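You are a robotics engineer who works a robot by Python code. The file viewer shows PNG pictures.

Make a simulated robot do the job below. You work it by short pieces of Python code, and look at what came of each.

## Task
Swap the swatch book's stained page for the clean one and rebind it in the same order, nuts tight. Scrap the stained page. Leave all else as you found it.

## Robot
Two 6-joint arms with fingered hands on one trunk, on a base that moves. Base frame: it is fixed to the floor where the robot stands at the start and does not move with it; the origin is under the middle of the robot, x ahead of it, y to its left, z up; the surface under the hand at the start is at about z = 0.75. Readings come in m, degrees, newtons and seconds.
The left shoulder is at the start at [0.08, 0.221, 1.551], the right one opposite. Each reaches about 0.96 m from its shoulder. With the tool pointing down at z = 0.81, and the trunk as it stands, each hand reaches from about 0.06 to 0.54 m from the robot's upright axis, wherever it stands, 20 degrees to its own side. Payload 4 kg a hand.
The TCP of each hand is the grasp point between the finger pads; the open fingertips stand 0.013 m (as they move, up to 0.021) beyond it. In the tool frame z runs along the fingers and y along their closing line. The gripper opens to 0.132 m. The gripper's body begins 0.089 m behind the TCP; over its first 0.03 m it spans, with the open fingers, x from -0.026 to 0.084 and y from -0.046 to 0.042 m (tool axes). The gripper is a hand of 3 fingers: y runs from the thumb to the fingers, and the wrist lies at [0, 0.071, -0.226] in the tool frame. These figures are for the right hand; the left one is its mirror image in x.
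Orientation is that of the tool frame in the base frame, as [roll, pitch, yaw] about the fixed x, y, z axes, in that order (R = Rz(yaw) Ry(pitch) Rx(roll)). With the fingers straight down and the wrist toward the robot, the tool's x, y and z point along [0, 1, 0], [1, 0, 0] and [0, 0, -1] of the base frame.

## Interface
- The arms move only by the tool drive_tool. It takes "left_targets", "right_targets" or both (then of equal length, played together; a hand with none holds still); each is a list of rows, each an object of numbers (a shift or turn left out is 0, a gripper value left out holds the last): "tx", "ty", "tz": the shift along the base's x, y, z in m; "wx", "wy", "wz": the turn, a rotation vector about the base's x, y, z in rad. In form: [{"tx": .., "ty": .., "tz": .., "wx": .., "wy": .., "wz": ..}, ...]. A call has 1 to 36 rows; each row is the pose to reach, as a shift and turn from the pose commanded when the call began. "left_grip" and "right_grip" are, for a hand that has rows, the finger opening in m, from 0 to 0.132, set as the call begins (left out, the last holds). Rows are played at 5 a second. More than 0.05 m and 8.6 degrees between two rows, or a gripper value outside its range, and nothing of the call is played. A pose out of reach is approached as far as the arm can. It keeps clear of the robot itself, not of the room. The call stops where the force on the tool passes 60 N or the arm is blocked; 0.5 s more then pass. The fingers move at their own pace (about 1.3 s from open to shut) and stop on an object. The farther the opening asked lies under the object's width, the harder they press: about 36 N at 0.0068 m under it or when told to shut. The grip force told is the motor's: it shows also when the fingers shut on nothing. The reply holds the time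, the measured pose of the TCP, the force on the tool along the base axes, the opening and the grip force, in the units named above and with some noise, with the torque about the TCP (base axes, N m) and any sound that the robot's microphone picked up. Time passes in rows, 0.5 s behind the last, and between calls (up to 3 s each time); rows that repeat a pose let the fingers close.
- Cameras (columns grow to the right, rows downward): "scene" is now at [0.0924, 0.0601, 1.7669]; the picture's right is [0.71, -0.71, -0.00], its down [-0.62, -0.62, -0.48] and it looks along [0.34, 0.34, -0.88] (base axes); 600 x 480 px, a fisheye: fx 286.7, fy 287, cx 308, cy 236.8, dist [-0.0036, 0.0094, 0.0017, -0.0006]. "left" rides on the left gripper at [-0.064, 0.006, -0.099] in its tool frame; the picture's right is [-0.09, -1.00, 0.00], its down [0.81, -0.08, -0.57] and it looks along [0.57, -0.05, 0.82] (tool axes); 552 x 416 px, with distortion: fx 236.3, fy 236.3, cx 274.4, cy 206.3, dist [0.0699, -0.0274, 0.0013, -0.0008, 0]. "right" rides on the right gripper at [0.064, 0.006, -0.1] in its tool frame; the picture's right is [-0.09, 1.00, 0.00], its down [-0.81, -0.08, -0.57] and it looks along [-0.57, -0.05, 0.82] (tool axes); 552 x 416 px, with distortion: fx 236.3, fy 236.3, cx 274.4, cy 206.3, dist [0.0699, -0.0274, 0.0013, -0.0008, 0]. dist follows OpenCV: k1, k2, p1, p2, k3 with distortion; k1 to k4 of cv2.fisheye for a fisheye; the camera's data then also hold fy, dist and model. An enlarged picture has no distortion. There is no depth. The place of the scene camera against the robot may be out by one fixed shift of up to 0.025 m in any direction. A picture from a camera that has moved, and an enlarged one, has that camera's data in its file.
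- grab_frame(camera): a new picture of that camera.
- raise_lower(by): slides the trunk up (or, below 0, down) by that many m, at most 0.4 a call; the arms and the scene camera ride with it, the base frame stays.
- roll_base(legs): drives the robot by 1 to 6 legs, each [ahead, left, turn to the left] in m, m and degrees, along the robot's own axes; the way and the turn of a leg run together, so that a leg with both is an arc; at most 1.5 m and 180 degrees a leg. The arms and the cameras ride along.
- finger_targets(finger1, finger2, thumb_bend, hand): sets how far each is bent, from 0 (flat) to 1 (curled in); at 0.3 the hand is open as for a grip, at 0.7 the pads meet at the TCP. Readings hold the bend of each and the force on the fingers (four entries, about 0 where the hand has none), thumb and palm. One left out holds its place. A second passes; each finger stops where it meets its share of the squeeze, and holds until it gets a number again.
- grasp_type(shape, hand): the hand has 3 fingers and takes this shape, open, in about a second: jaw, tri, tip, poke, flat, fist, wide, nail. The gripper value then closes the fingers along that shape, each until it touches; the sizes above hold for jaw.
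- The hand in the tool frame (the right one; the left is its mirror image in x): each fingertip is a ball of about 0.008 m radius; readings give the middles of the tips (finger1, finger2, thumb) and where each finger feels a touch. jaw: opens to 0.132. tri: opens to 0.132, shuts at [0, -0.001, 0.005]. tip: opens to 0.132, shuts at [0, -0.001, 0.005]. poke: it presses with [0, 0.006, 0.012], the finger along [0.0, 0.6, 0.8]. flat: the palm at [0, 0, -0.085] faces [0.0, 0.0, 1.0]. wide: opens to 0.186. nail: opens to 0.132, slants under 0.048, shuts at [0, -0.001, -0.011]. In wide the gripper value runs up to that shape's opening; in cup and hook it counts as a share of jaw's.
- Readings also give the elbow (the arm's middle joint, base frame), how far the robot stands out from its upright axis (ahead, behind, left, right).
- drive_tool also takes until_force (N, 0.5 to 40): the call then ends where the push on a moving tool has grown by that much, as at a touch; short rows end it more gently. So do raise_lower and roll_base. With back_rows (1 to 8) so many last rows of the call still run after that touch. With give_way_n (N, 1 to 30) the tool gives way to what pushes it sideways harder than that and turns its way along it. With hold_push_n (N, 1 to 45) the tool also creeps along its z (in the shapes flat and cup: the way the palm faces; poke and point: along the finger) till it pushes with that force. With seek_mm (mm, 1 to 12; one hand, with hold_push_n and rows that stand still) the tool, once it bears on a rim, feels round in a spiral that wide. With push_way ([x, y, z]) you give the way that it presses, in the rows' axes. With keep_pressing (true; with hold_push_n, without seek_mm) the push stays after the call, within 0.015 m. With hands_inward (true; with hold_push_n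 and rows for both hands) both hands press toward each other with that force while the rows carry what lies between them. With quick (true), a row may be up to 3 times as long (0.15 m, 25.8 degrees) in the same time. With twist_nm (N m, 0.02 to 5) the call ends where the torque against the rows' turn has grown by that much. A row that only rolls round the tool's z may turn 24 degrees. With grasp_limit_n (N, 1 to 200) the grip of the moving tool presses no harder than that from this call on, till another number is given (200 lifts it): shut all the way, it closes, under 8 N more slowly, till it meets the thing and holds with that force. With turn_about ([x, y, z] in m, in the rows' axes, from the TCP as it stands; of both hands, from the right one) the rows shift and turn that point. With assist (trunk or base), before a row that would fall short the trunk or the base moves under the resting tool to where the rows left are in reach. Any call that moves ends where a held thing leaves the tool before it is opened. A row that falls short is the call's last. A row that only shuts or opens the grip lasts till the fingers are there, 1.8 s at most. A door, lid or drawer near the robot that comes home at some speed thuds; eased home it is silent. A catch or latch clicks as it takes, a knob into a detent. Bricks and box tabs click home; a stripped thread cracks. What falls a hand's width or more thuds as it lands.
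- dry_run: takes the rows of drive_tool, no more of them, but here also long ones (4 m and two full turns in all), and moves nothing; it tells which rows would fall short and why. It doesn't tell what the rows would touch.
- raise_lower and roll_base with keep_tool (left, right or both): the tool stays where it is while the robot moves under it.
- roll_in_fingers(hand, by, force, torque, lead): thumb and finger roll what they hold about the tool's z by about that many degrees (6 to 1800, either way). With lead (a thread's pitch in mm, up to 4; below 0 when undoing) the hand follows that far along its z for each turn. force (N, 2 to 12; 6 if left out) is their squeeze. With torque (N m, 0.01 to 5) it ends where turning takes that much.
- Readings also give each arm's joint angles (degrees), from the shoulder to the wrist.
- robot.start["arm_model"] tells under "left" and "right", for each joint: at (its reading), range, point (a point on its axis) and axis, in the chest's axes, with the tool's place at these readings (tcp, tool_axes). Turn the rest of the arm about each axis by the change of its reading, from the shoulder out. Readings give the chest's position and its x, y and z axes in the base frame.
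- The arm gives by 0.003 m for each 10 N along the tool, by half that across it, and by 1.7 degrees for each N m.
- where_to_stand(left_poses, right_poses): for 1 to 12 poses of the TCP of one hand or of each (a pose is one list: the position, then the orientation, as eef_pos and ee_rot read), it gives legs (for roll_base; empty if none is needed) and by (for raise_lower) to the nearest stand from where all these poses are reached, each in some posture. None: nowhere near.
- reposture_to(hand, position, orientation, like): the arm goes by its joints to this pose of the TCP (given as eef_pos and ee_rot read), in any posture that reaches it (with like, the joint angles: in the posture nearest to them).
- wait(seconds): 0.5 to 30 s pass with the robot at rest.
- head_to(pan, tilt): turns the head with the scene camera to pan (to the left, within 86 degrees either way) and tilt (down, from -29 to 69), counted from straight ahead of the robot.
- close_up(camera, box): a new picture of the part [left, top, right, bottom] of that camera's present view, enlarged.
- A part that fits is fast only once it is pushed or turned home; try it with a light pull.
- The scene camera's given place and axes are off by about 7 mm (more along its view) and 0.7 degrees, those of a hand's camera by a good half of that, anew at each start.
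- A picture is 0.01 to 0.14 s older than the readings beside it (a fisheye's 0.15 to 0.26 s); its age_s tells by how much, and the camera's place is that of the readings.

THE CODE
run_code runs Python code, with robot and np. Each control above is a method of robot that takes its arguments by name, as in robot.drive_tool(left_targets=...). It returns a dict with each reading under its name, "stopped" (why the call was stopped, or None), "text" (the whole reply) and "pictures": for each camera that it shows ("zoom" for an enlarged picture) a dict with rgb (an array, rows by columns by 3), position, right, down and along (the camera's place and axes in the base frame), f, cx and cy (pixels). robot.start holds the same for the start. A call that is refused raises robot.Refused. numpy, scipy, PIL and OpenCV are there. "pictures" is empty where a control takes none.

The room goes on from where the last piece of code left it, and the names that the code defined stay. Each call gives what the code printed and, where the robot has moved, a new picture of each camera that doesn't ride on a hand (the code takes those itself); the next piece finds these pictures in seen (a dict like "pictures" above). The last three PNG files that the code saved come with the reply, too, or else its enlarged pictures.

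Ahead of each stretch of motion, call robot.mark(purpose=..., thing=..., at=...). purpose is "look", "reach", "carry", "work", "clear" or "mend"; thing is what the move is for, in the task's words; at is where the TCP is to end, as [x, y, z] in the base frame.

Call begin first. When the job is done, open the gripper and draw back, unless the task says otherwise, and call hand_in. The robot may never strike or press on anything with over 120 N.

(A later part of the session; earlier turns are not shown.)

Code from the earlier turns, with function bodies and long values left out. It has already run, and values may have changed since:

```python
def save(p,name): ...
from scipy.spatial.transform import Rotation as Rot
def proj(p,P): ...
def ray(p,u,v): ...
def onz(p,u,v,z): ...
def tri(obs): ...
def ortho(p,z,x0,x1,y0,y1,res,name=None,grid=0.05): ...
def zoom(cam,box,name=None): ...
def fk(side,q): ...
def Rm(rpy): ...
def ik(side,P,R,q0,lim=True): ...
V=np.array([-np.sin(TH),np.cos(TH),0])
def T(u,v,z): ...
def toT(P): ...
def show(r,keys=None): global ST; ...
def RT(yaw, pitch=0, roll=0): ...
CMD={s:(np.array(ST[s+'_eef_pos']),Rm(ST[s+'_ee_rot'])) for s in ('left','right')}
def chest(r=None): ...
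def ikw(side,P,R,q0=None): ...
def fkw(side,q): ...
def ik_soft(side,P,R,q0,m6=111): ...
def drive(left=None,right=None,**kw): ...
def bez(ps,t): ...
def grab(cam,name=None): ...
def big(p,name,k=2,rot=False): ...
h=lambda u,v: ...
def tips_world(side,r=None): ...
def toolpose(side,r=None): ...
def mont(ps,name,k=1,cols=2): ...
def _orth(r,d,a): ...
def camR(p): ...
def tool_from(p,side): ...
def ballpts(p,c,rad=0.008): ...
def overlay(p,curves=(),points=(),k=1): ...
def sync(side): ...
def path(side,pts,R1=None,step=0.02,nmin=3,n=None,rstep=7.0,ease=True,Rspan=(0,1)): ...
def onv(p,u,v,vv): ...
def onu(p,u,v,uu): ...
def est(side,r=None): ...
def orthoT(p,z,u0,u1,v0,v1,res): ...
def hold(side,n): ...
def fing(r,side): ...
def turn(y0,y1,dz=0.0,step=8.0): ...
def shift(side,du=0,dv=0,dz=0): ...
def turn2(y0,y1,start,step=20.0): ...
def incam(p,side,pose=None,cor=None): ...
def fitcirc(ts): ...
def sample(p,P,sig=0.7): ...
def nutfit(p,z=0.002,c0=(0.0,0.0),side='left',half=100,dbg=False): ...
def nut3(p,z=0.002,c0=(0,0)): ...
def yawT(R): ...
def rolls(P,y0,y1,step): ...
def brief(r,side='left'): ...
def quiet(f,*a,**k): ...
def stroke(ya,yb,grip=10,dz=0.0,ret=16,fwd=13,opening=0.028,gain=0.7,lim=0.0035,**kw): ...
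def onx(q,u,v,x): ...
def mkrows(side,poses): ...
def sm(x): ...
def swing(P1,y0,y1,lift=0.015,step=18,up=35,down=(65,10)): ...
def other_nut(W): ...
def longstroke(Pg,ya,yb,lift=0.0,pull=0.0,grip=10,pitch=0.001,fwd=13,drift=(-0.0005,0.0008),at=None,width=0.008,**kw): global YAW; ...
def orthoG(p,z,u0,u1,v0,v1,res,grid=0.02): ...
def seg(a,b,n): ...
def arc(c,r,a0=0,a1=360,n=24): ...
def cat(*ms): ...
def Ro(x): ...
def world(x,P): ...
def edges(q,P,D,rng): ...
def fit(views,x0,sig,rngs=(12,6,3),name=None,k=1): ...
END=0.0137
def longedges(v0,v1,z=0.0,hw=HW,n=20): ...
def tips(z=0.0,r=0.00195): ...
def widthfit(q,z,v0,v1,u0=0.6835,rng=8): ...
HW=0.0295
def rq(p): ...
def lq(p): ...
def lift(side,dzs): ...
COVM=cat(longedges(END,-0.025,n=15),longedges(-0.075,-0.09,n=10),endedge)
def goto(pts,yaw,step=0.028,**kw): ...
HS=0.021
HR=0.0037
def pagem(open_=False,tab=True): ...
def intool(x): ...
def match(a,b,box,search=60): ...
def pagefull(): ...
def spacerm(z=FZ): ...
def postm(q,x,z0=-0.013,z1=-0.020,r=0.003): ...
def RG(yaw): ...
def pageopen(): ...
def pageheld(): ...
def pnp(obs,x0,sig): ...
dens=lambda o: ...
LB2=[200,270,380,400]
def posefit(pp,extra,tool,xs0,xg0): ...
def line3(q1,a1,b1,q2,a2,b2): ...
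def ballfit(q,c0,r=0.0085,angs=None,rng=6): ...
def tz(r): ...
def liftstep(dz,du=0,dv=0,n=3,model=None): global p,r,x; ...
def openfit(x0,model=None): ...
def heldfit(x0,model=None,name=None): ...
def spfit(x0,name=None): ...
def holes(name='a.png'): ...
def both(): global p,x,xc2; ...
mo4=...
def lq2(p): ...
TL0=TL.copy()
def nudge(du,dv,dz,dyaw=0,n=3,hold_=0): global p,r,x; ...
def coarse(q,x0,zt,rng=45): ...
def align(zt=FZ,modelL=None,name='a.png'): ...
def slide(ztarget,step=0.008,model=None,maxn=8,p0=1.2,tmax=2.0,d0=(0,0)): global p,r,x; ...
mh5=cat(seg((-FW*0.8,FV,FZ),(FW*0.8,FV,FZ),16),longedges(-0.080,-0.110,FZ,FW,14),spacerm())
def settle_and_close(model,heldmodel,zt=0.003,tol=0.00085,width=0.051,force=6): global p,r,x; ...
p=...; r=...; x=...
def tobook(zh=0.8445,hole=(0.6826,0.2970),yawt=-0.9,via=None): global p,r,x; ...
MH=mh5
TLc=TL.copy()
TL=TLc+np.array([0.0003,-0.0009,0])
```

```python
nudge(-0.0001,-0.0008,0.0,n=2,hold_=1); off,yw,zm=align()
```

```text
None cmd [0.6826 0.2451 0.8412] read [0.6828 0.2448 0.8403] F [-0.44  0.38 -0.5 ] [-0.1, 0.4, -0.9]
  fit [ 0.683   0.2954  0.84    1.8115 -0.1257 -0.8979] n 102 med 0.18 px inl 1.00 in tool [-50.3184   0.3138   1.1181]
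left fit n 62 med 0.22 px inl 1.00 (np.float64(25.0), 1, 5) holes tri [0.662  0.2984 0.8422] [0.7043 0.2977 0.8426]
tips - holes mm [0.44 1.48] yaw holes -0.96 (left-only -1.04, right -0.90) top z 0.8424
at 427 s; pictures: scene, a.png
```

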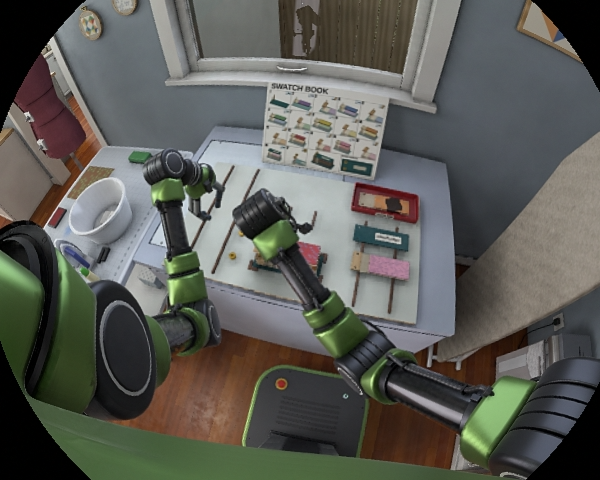

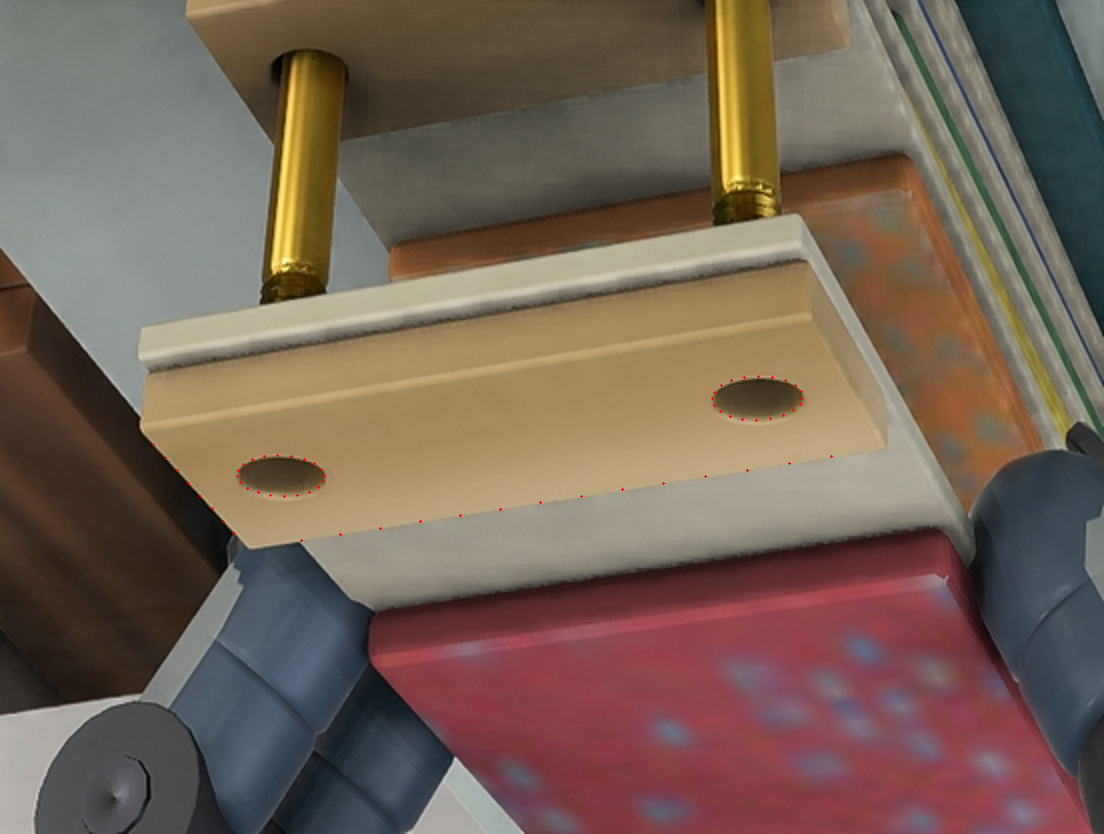

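```python
ok=slide(0.8140,step=0.007,model=mh5,p0=1.5,d0=(0,0.0002)); print(ok); big(p,'b.png'); FL_=zoom('left',LB2); big(FL_,'a.png')
```

```text
fit [0.6813 0.2993 0.83   2.9605 0.9499 0.4899] n 72 med 0.25 px inl 0.78 in tool [-53.9748   2.0266   4.1573]
    cmd [0.6826 0.2453 0.8342] None [0.6827 0.2449 0.8329] meanF [-0.46  1.39  0.59] touch dz [0.3, 0.3, -0.4] w 0.0537
  fit [ 0.6832  0.2964  0.8285  5.1595  0.2467 -0.993 ] n 101 med 0.19 px inl 0.92 in tool [-50.2469  -0.1363  -1.3941]
    cmd [0.6823 0.2461 0.8272] None [0.6831 0.2458 0.8273] meanF [-0.14 -0.08 -0.84] touch dz [0.0, -0.1, -0.4] w 0.0537
False
at 431 s; pictures: scene, b.png, a.png
```

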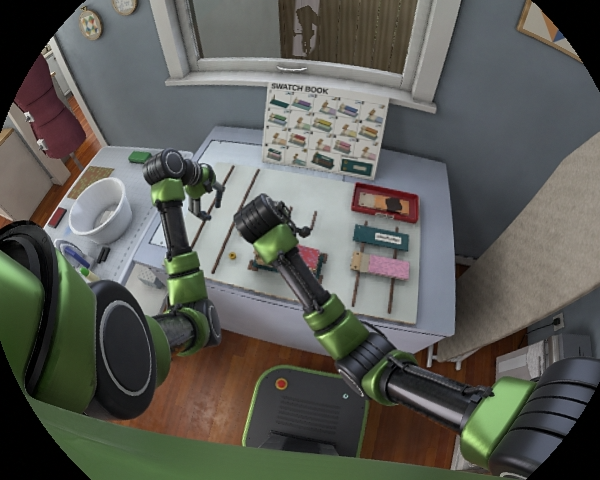

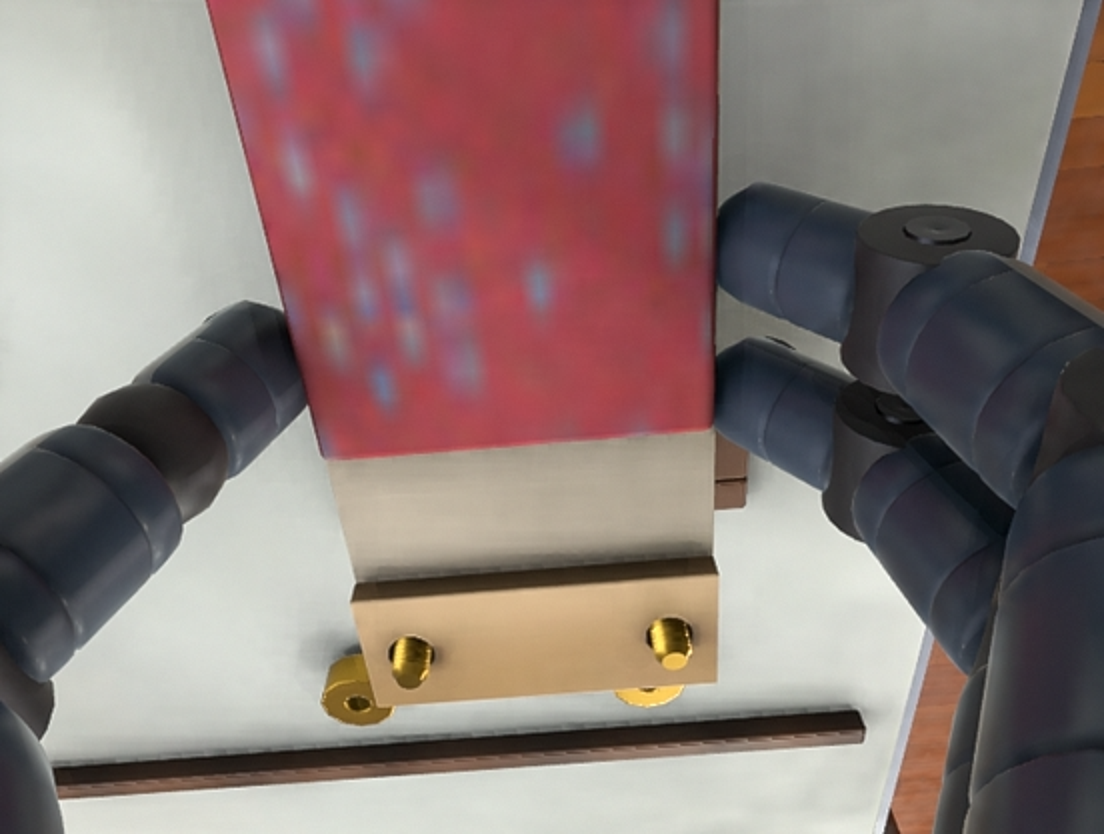

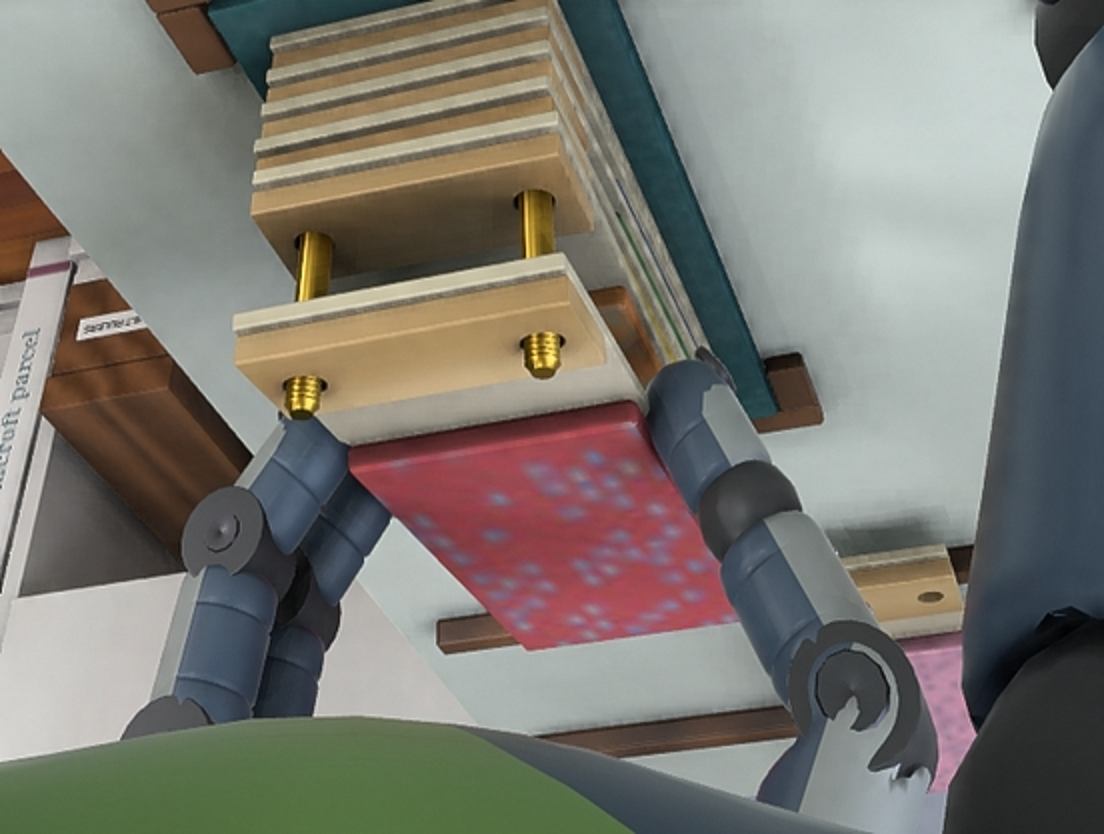

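```python
ok=slide(0.8140,step=0.0045,model=mh5,p0=3.8,d0=(-0.0002,0.0001)); print(ok); big(p,'b.png'); FL_=zoom('left',LB2); big(FL_,'a.png')
```

```text
fit [ 0.6828  0.2962  0.8228  3.5362  0.3749 -0.8234] n 101 med 0.20 px inl 0.96 in tool [-49.999    0.0607  -0.1356]
    cmd [0.6821 0.2462 0.8227] None [0.6822 0.2467 0.8211] meanF [ 0.19 -0.85 -0.17] touch dz [0.0, 0.7, 0.2] w 0.0537
  fit [ 0.6828  0.296   0.8165  1.5112  0.4384 -0.8533] n 99 med 0.23 px inl 0.96 in tool [-50.2717  -0.0062   1.6272]
    cmd [0.6821 0.2457 0.8182] None [0.6814 0.2464 0.8179] meanF [-0.02  0.43 -0.28] touch dz [-0.9, 0.9, -0.4] w 0.0537
  fit [ 0.6828  0.2959  0.8108 -0.9481  0.1802 -1.0369] n 99 med 0.21 px inl 0.97 in tool [-49.9492   0.026    3.1767]
    cmd [0.6821 0.246  0.814 ] None [0.6813 0.2458 0.8148] meanF [ 0.   -0.04 -0.47] touch dz [-0.3, 0.1, -0.7] w 0.0537
True
at 435 s; pictures: scene, b.png, a.png
```

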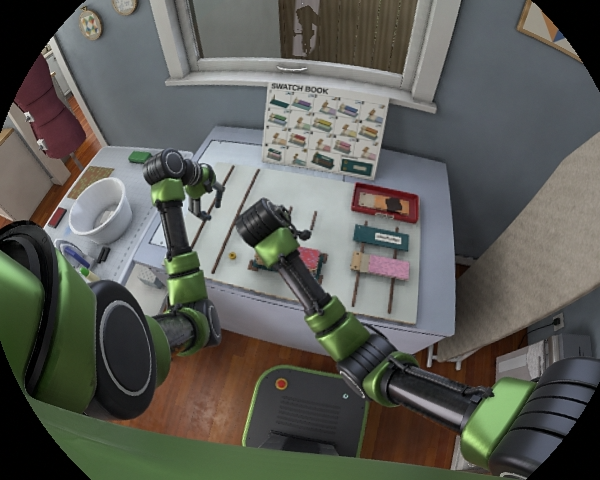

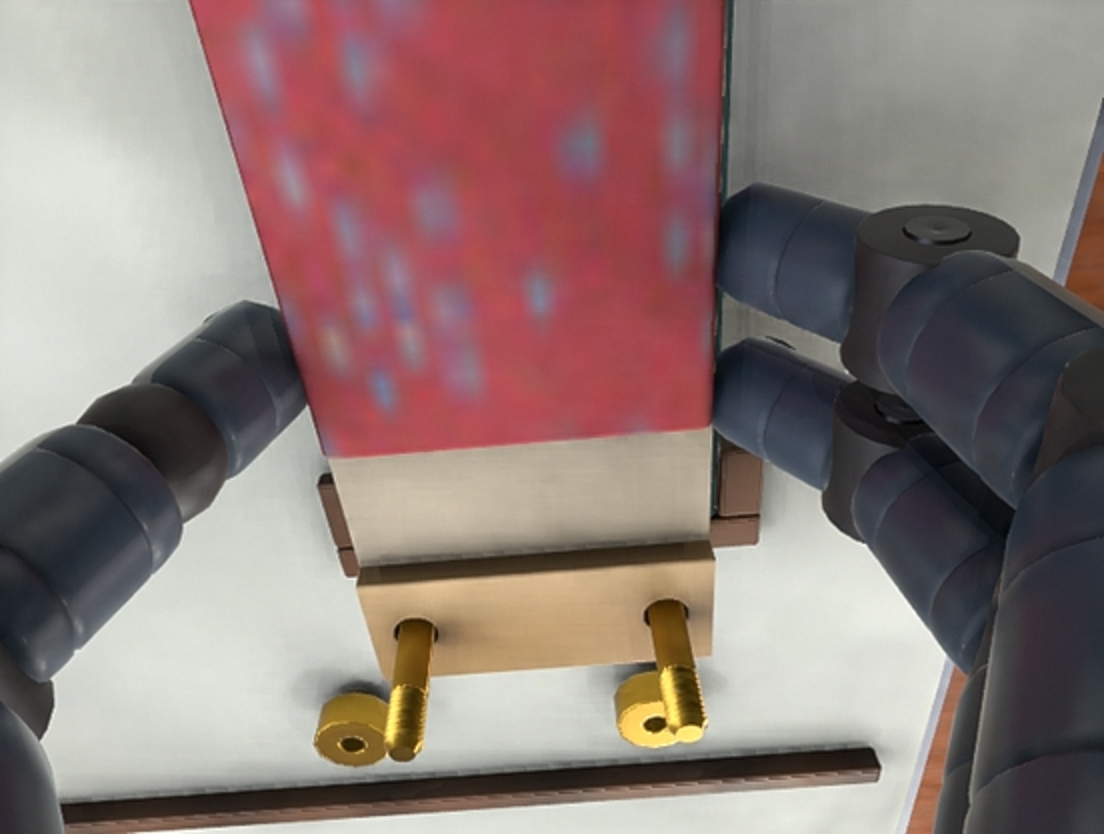

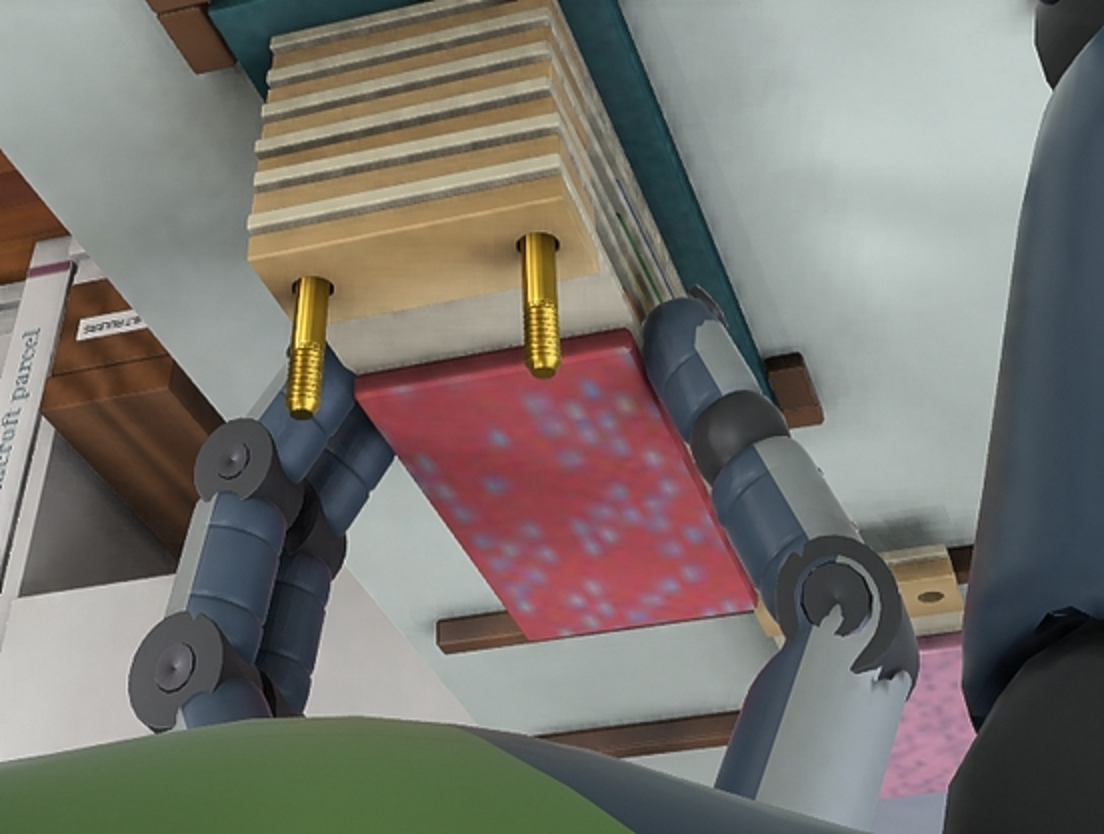

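```python
robot.mark(purpose='clear',thing='red page',at=[float(v) for v in CMD['right'][0]+[0,0,0.02]])
r=quiet(drive,right=lift('right',[0.0,0.0005,0.004,0.013]),right_grip=0.068); print(r['stopped'])
robot.mark(purpose='reach',thing='pink page',at=[float(v) for v in T(0.7195,-0.013,0.7765)])
pr_=path('right',[(0.684,0.23,0.848),(0.7195,-0.013,0.832),(0.7195,-0.013,0.782)],R1=RT(-91.0,pitch=0.4),step=0.028)
r=drive(right=pr_+[pr_[-1]])
x,p=openfit(np.array([0.7200,0.039,0.7728,0,0,-1.0]),mo4); big(p,'c.png')
ok=settle_and_close(mo4,mh5); print(ok)
if ok:
    robot.mark(purpose='carry',thing='pink page with its spacer',at=[float(v) for v in T(0.6825,0.245,0.822)])
    r=drive(right=lift('right',[0.002,0.006,0.011,0.015])); x0=x.copy(); x0[2]+=0.015; x,p=heldfit(x0,mh5,'b.png'); print(tz(r))
FL_=zoom('left',LB2); big(FL_,'a.png')
```

```text
None
t 441.1 stopped: None
R T [ 0.7185 -0.0113  0.782 ] rot [179.6, -0.4, -81.0] F [-0.3, 0.4, -0.1] M [0.02, 0.0, 0.0] w 0.0677 gf 0.1 q [-21.0, 1.3, 0.0, 113.4, -14.9, -77.8, -159.2]
  open fit [ 0.7216  0.037   0.7727 -0.0025 -0.0068 -0.8674] n 111 med 0.28 px inl 0.91 in tool [-50.0161  -1.3011   9.2355]
None [ 0.7193 -0.0116  0.7772] [0.5, 0.6, -0.1] None
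  open fit [ 0.7212  0.0375  0.7723 -0.0061 -0.0132 -0.9089] n 111 med 0.29 px inl 0.87 in tool [-50.4632   0.0957   3.7529]
closed 0.0547 [2.8, 2.9, 0.0, 0.1, 5.7, 0.1] [-0.2, 0.2, -0.6] [-0.21, 0.13, -0.02]
  fit [ 0.721   0.0382  0.7729  0.1504 -0.3184 -0.962 ] n 103 med 0.41 px inl 0.99 in tool [-51.2052   0.3313   3.1543]
True
t 444.5 stopped: None
R T [ 0.7202 -0.0133  0.7922] rot [179.6, -0.4, -81.0] F [-0.3, -0.1, -0.3] M [0.0, 0.01, -0.02] w 0.0547 gf 6.2 q [-20.8, 2.0, 0.0, 114.3, -14.6, -79.2, -159.8]
  fit [ 0.721   0.0384  0.7888  1.4935 -0.4119 -0.968 ] n 103 med 0.40 px inl 0.98 in tool [-51.3972   0.2779   2.2998]
[-0.3, -0.4, 0.1]
at 444 s; pictures: scene, c.png, b.png, a.png
```

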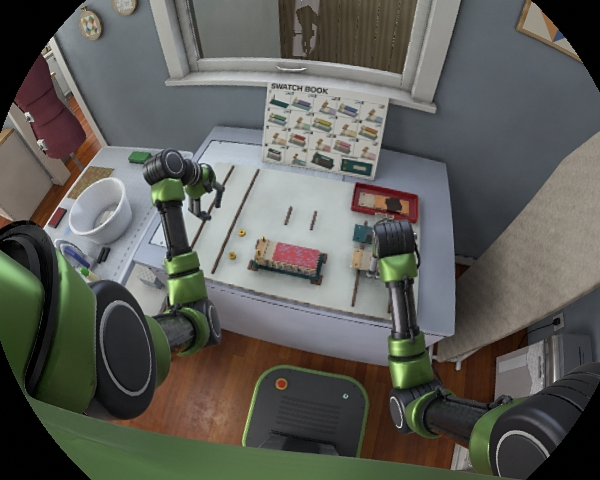

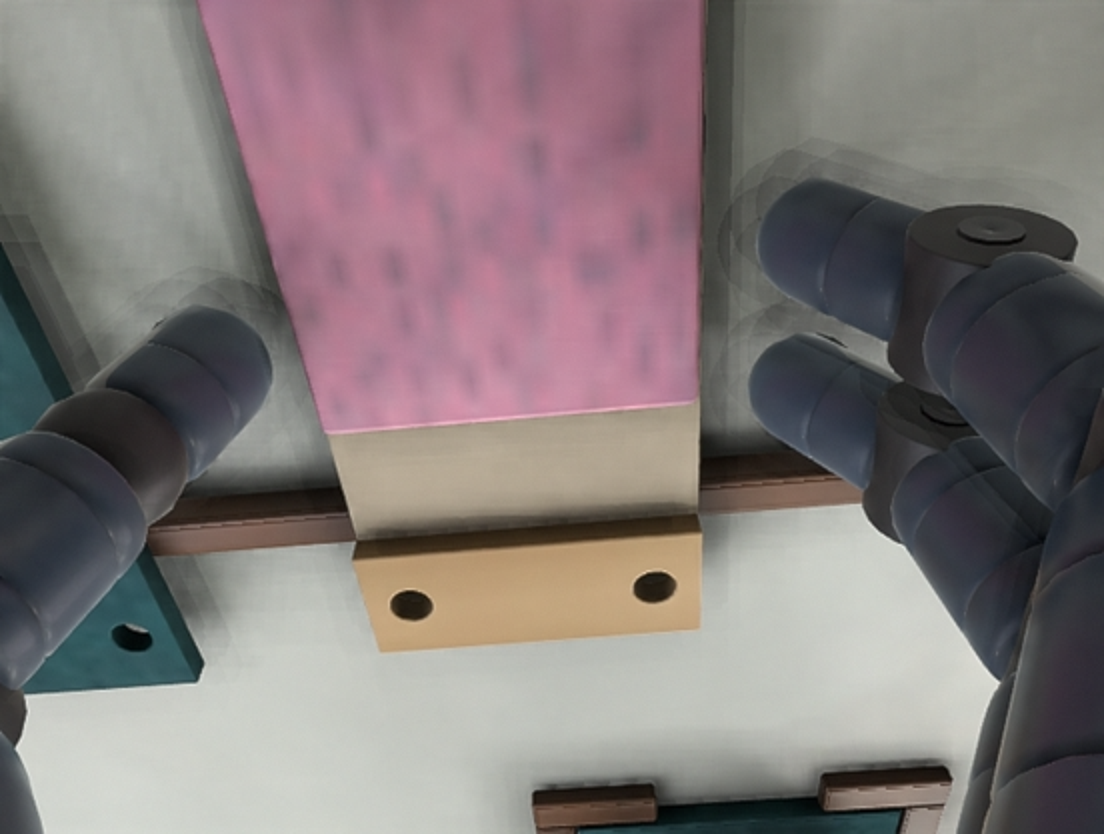

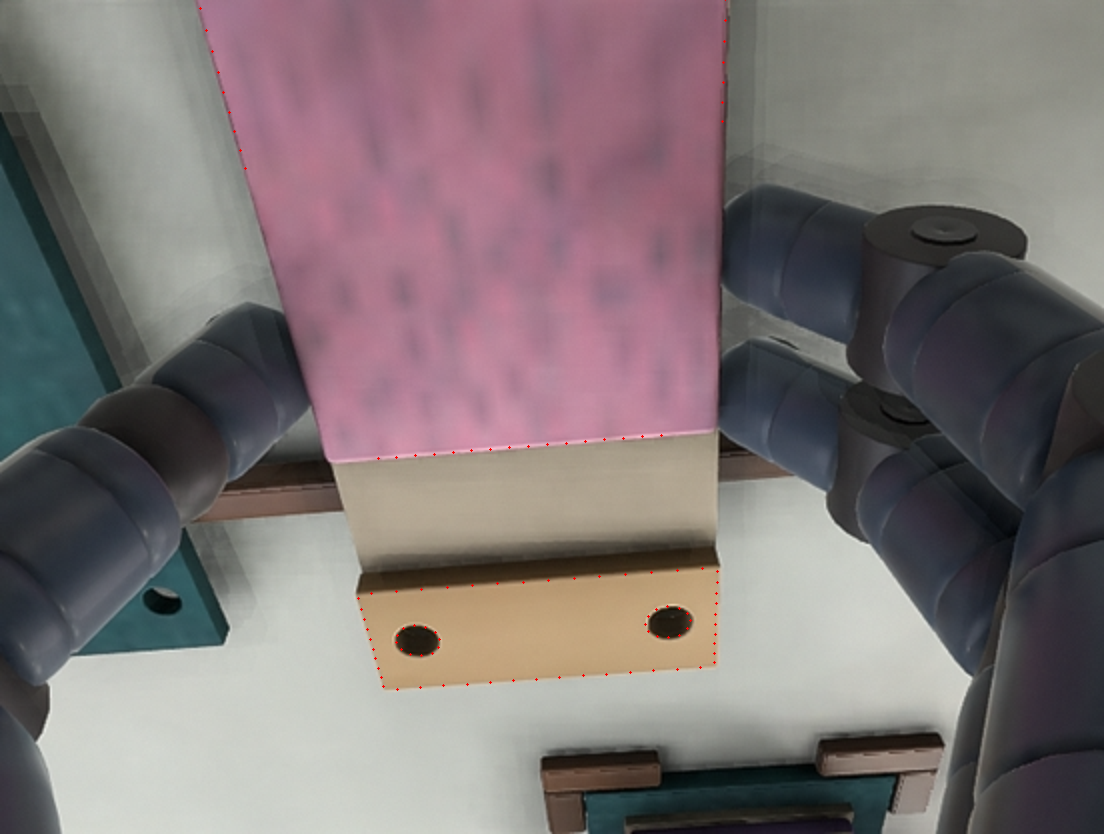

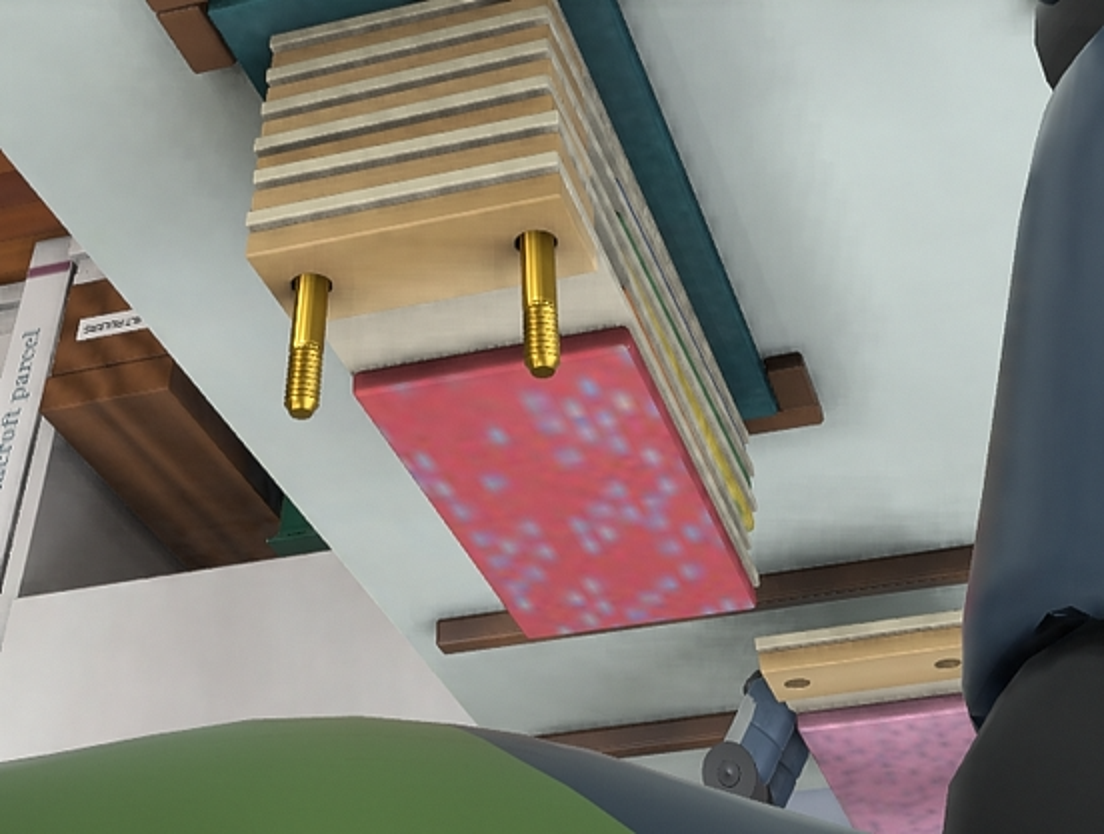

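```python
TL=TL0+np.array([0.0003,0.0002,0])
tobook(zh=0.8440,hole=(0.6829,0.2965),yawt=-0.9); off,yw,zm=align()
```

```text
t 449.1 stopped: None
R T [0.682  0.2466 0.8477] rot [179.6, -0.1, -81.1] F [0.2, 1.1, -0.8] M [0.02, 0.01, -0.01] w 0.0547 gf 5.8 q [-51.1, 23.2, 0.0, 95.3, -30.5, -91.6, -135.7]
[-0.2, -0.4, 0.4]
  fit [ 0.6828  0.2956  0.8451  1.2877 -0.0603 -0.9069] n 102 med 0.28 px inl 0.89 in tool [-50.501    0.3742   1.2376]
left fit n 62 med 0.26 px inl 1.00 (np.float64(25.0), 1, 9) holes tri [0.6619 0.2987 0.849 ] [0.7042 0.2985 0.849 ]
tips - holes mm [0.11 0.36] yaw holes -0.61 (left-only -0.11, right -0.91) top z 0.8490
at 449 s; pictures: scene, b.png, a.png
```

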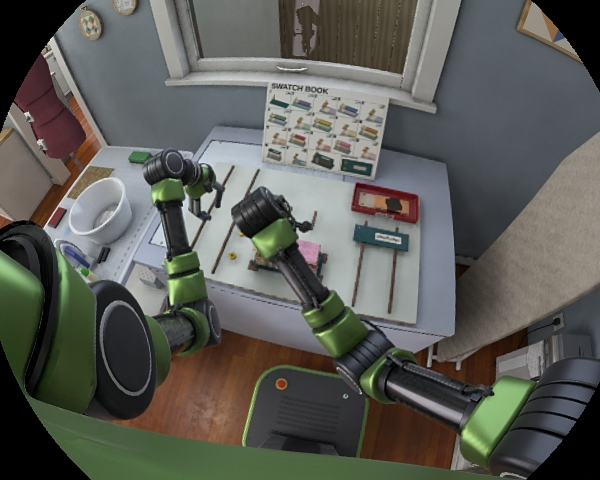

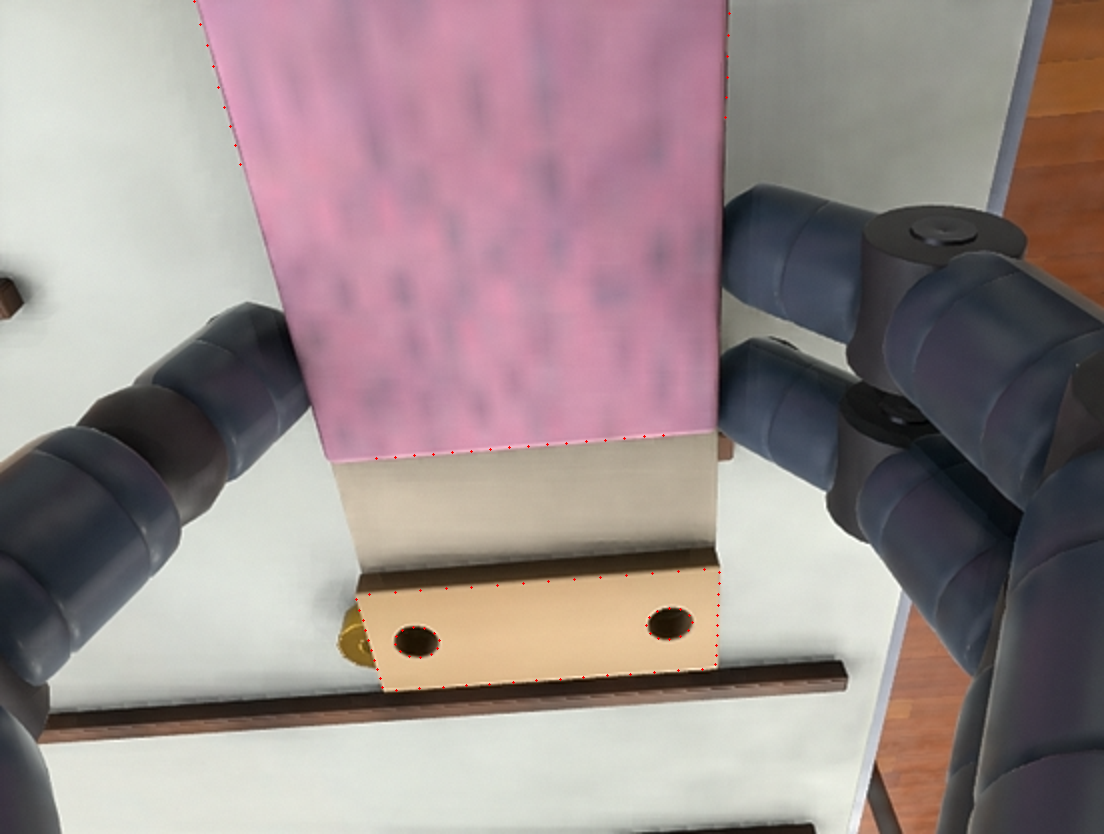

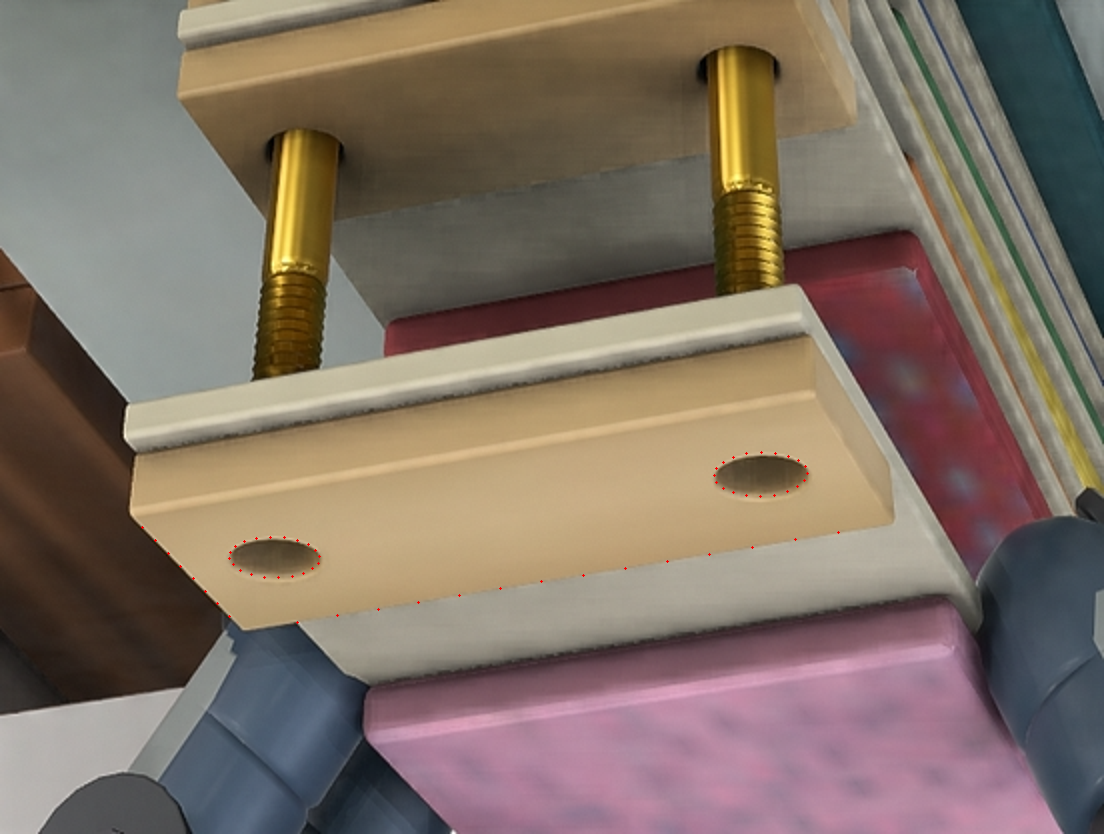

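```python
nudge(0.0001,0.0001,-0.0068,n=4); off,yw,zm=align()
if x[3]<2.5:
    ok=slide(0.8220,step=0.0058,model=mh5,p0=1.5,d0=(0,0.0002)); print(ok); big(p,'b.png'); FL_=zoom('left',LB2); big(FL_,'a.png')
```

```text
None cmd [0.6825 0.2452 0.8395] read [0.6821 0.2454 0.8386] F [-0.03  0.41 -1.1 ] [0.3, -0.1, 0.0]
  fit [ 0.6829  0.296   0.8381  1.7516  0.4192 -0.6866] n 102 med 0.39 px inl 0.97 in tool [-50.8439   0.3378   1.3917]
left fit n 62 med 0.22 px inl 1.00 (np.float64(23.552083333333336), 7, 5) holes tri [0.6619 0.2991 0.8404] [0.7042 0.2987 0.8404]
tips - holes mm [0.19 0.07] yaw holes -0.82 (left-only -0.63, right -0.69) top z 0.8404
  fit [ 0.683   0.2963  0.8323  1.7023  0.1855 -0.7195] n 102 med 0.40 px inl 0.95 in tool [-50.8519   0.3208   1.3789]
    cmd [0.6825 0.2454 0.8337] None [0.6837 0.247  0.8328] meanF [ 0.19 -0.43 -0.27] touch dz [-0.3, 0.4, -0.4] w 0.0547
  fit [ 0.6832  0.2964  0.8268  2.0979  0.0015 -1.3118] n 102 med 0.37 px inl 0.91 in tool [-50.9929   0.0502   1.1225]
    cmd [0.6825 0.2454 0.8279] None [0.6818 0.2462 0.8284] meanF [0.63 0.56 0.01] touch dz [0.8, -0.5, -1.0] w 0.0547
  fit [ 0.6832  0.2968  0.8184 -0.0976 -0.0795 -0.93  ] n 102 med 0.39 px inl 0.96 in tool [-51.3853   0.0927   3.5498]
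    cmd [0.6825 0.2454 0.822 ] None [0.6823 0.2462 0.8212] meanF [-0.14 -0.08  0.1 ] touch dz [0.1, 0.7, 0.0] w 0.0547
True
at 454 s; pictures: scene, b.png, a.png
```

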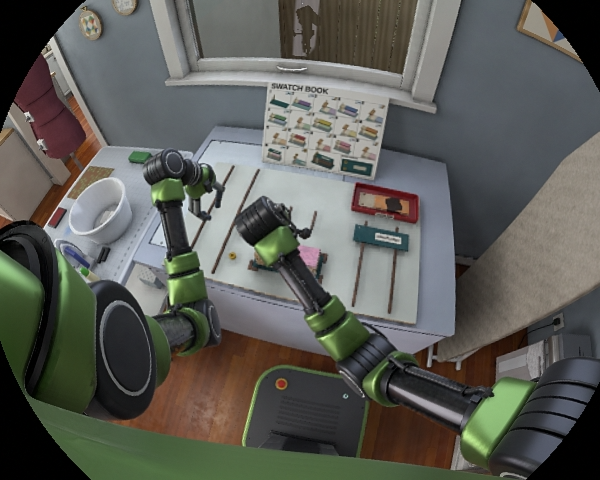

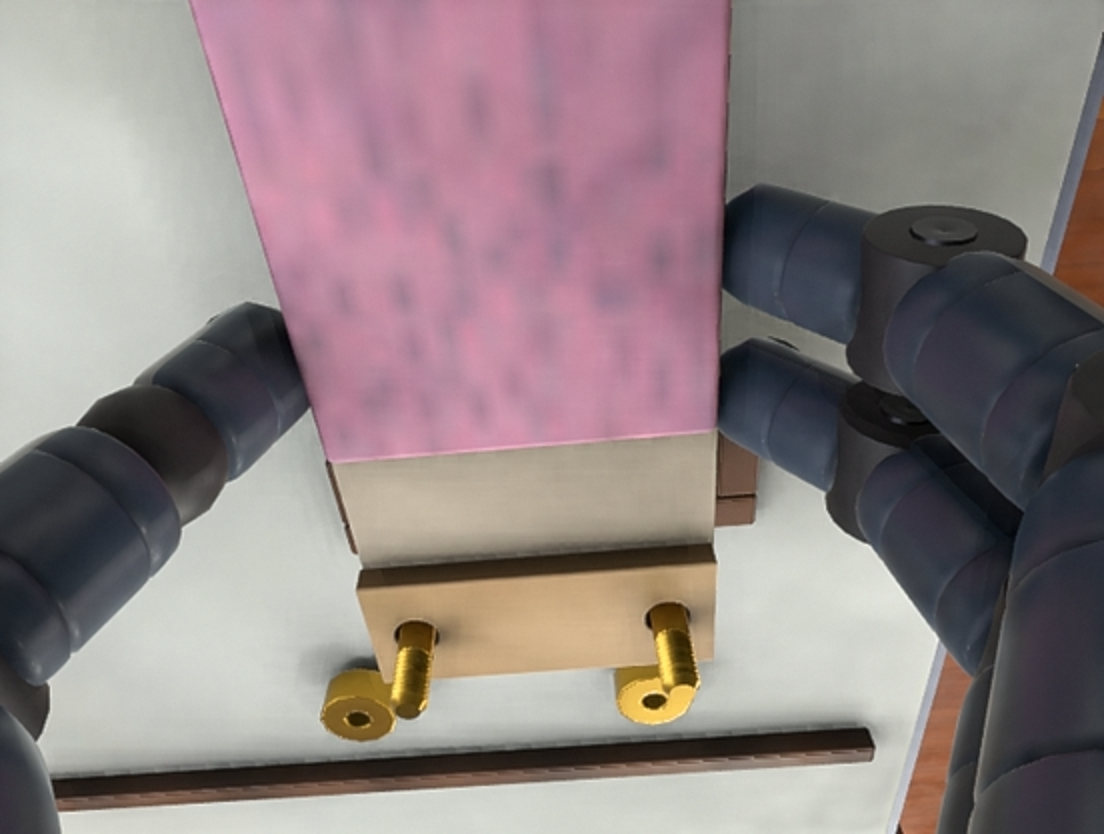

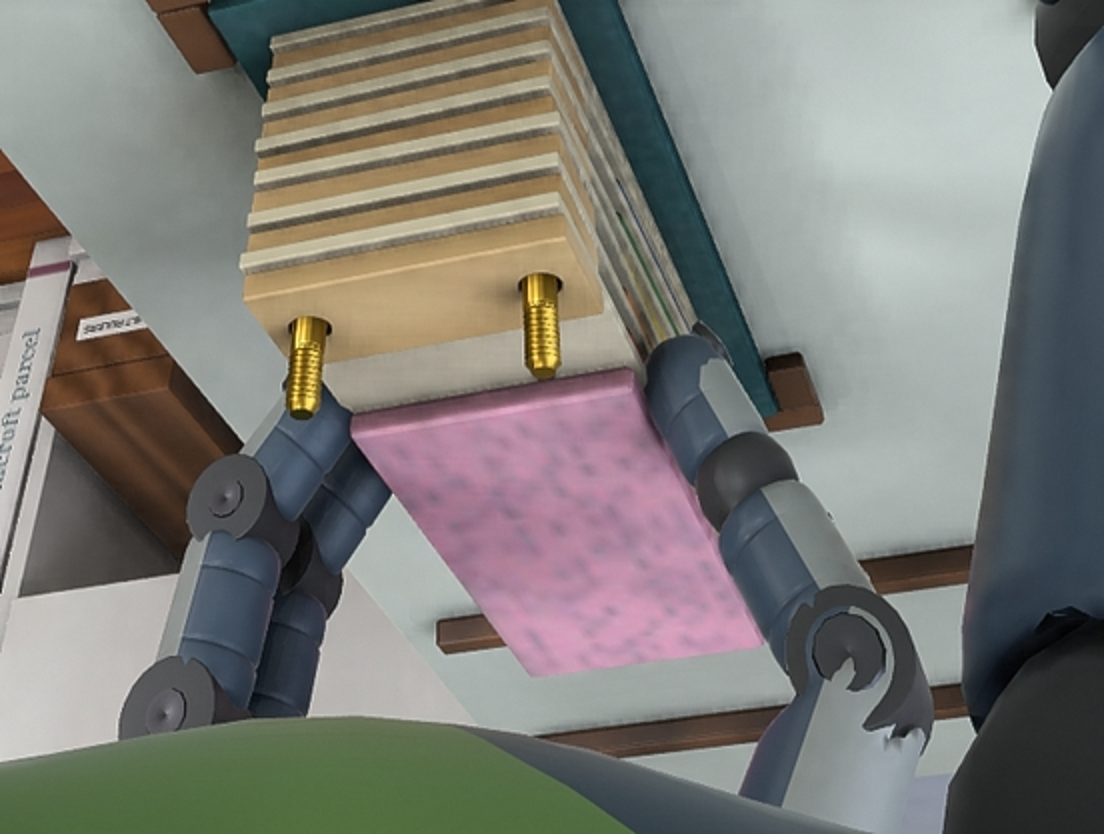

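```python
print(type(COVM), getattr(COVM[0],'shape',None), COVM[0].min(0), COVM[0].max(0))
robot.mark(purpose='clear',thing='pink page',at=[float(v) for v in CMD['right'][0]+[0,0,0.02]])
r=quiet(drive,right=lift('right',[0.0,0.0005,0.004,0.013]),right_grip=0.068); print(r['stopped'])
robot.mark(purpose='reach',thing='cover',at=[float(v) for v in T(0.8135,-0.009,0.7775)])
pr_=path('right',[(0.688,0.235,0.855),(0.8135,-0.009,0.832),(0.8135,-0.009,0.784)],R1=RT(-90.9,pitch=0.5),step=0.028)
r=drive(right=pr_+[pr_[-1]])
mcv=cat(longedges(-0.105,0.011,0,HW,30),seg((-HW*0.9,END,0),(HW*0.9,END,0),14),arc((-HS,0,0),HR,n=16),arc((HS,0,0),HR,n=16))
x,p=openfit(np.array([0.8145,0.042,0.775,0,0,-0.8]),mcv)
x,i=fit([(rq(p),mcv)],x,[.004,.004,.003,0.05,0.05,2],rngs=(5,3,2),name='b.png',k=2); print(x,i,intool(x)*1e3)
FL_=zoom('left',LB2); big(FL_,'a.png')
```

```text
<class 'tuple'> (70, 3) [-0.029  -0.0894  0.    ] [0.029  0.0137 0.    ]
None
t 459.6 stopped: None
R T [ 0.8127 -0.0087  0.7835] rot [179.6, -0.1, -81.1] F [-0.3, -0.1, -0.5] M [-0.01, 0.0, -0.02] w 0.0663 gf 0.1 q [-17.0, 14.5, 0.0, 96.9, -12.2, -73.6, -162.0]
  open fit [ 0.8167  0.043   0.7754 -0.0008  0.0004 -0.6345] n 102 med 0.23 px inl 0.99 in tool [-52.073   -2.4109   8.5511]
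[ 0.8167  0.0431  0.7754 -0.0013  0.0013 -0.634 ] n 102 med 0.24 px inl 0.99 [-52.1232  -2.4248   8.6011]
at 460 s; pictures: scene, b.png, a.png
```

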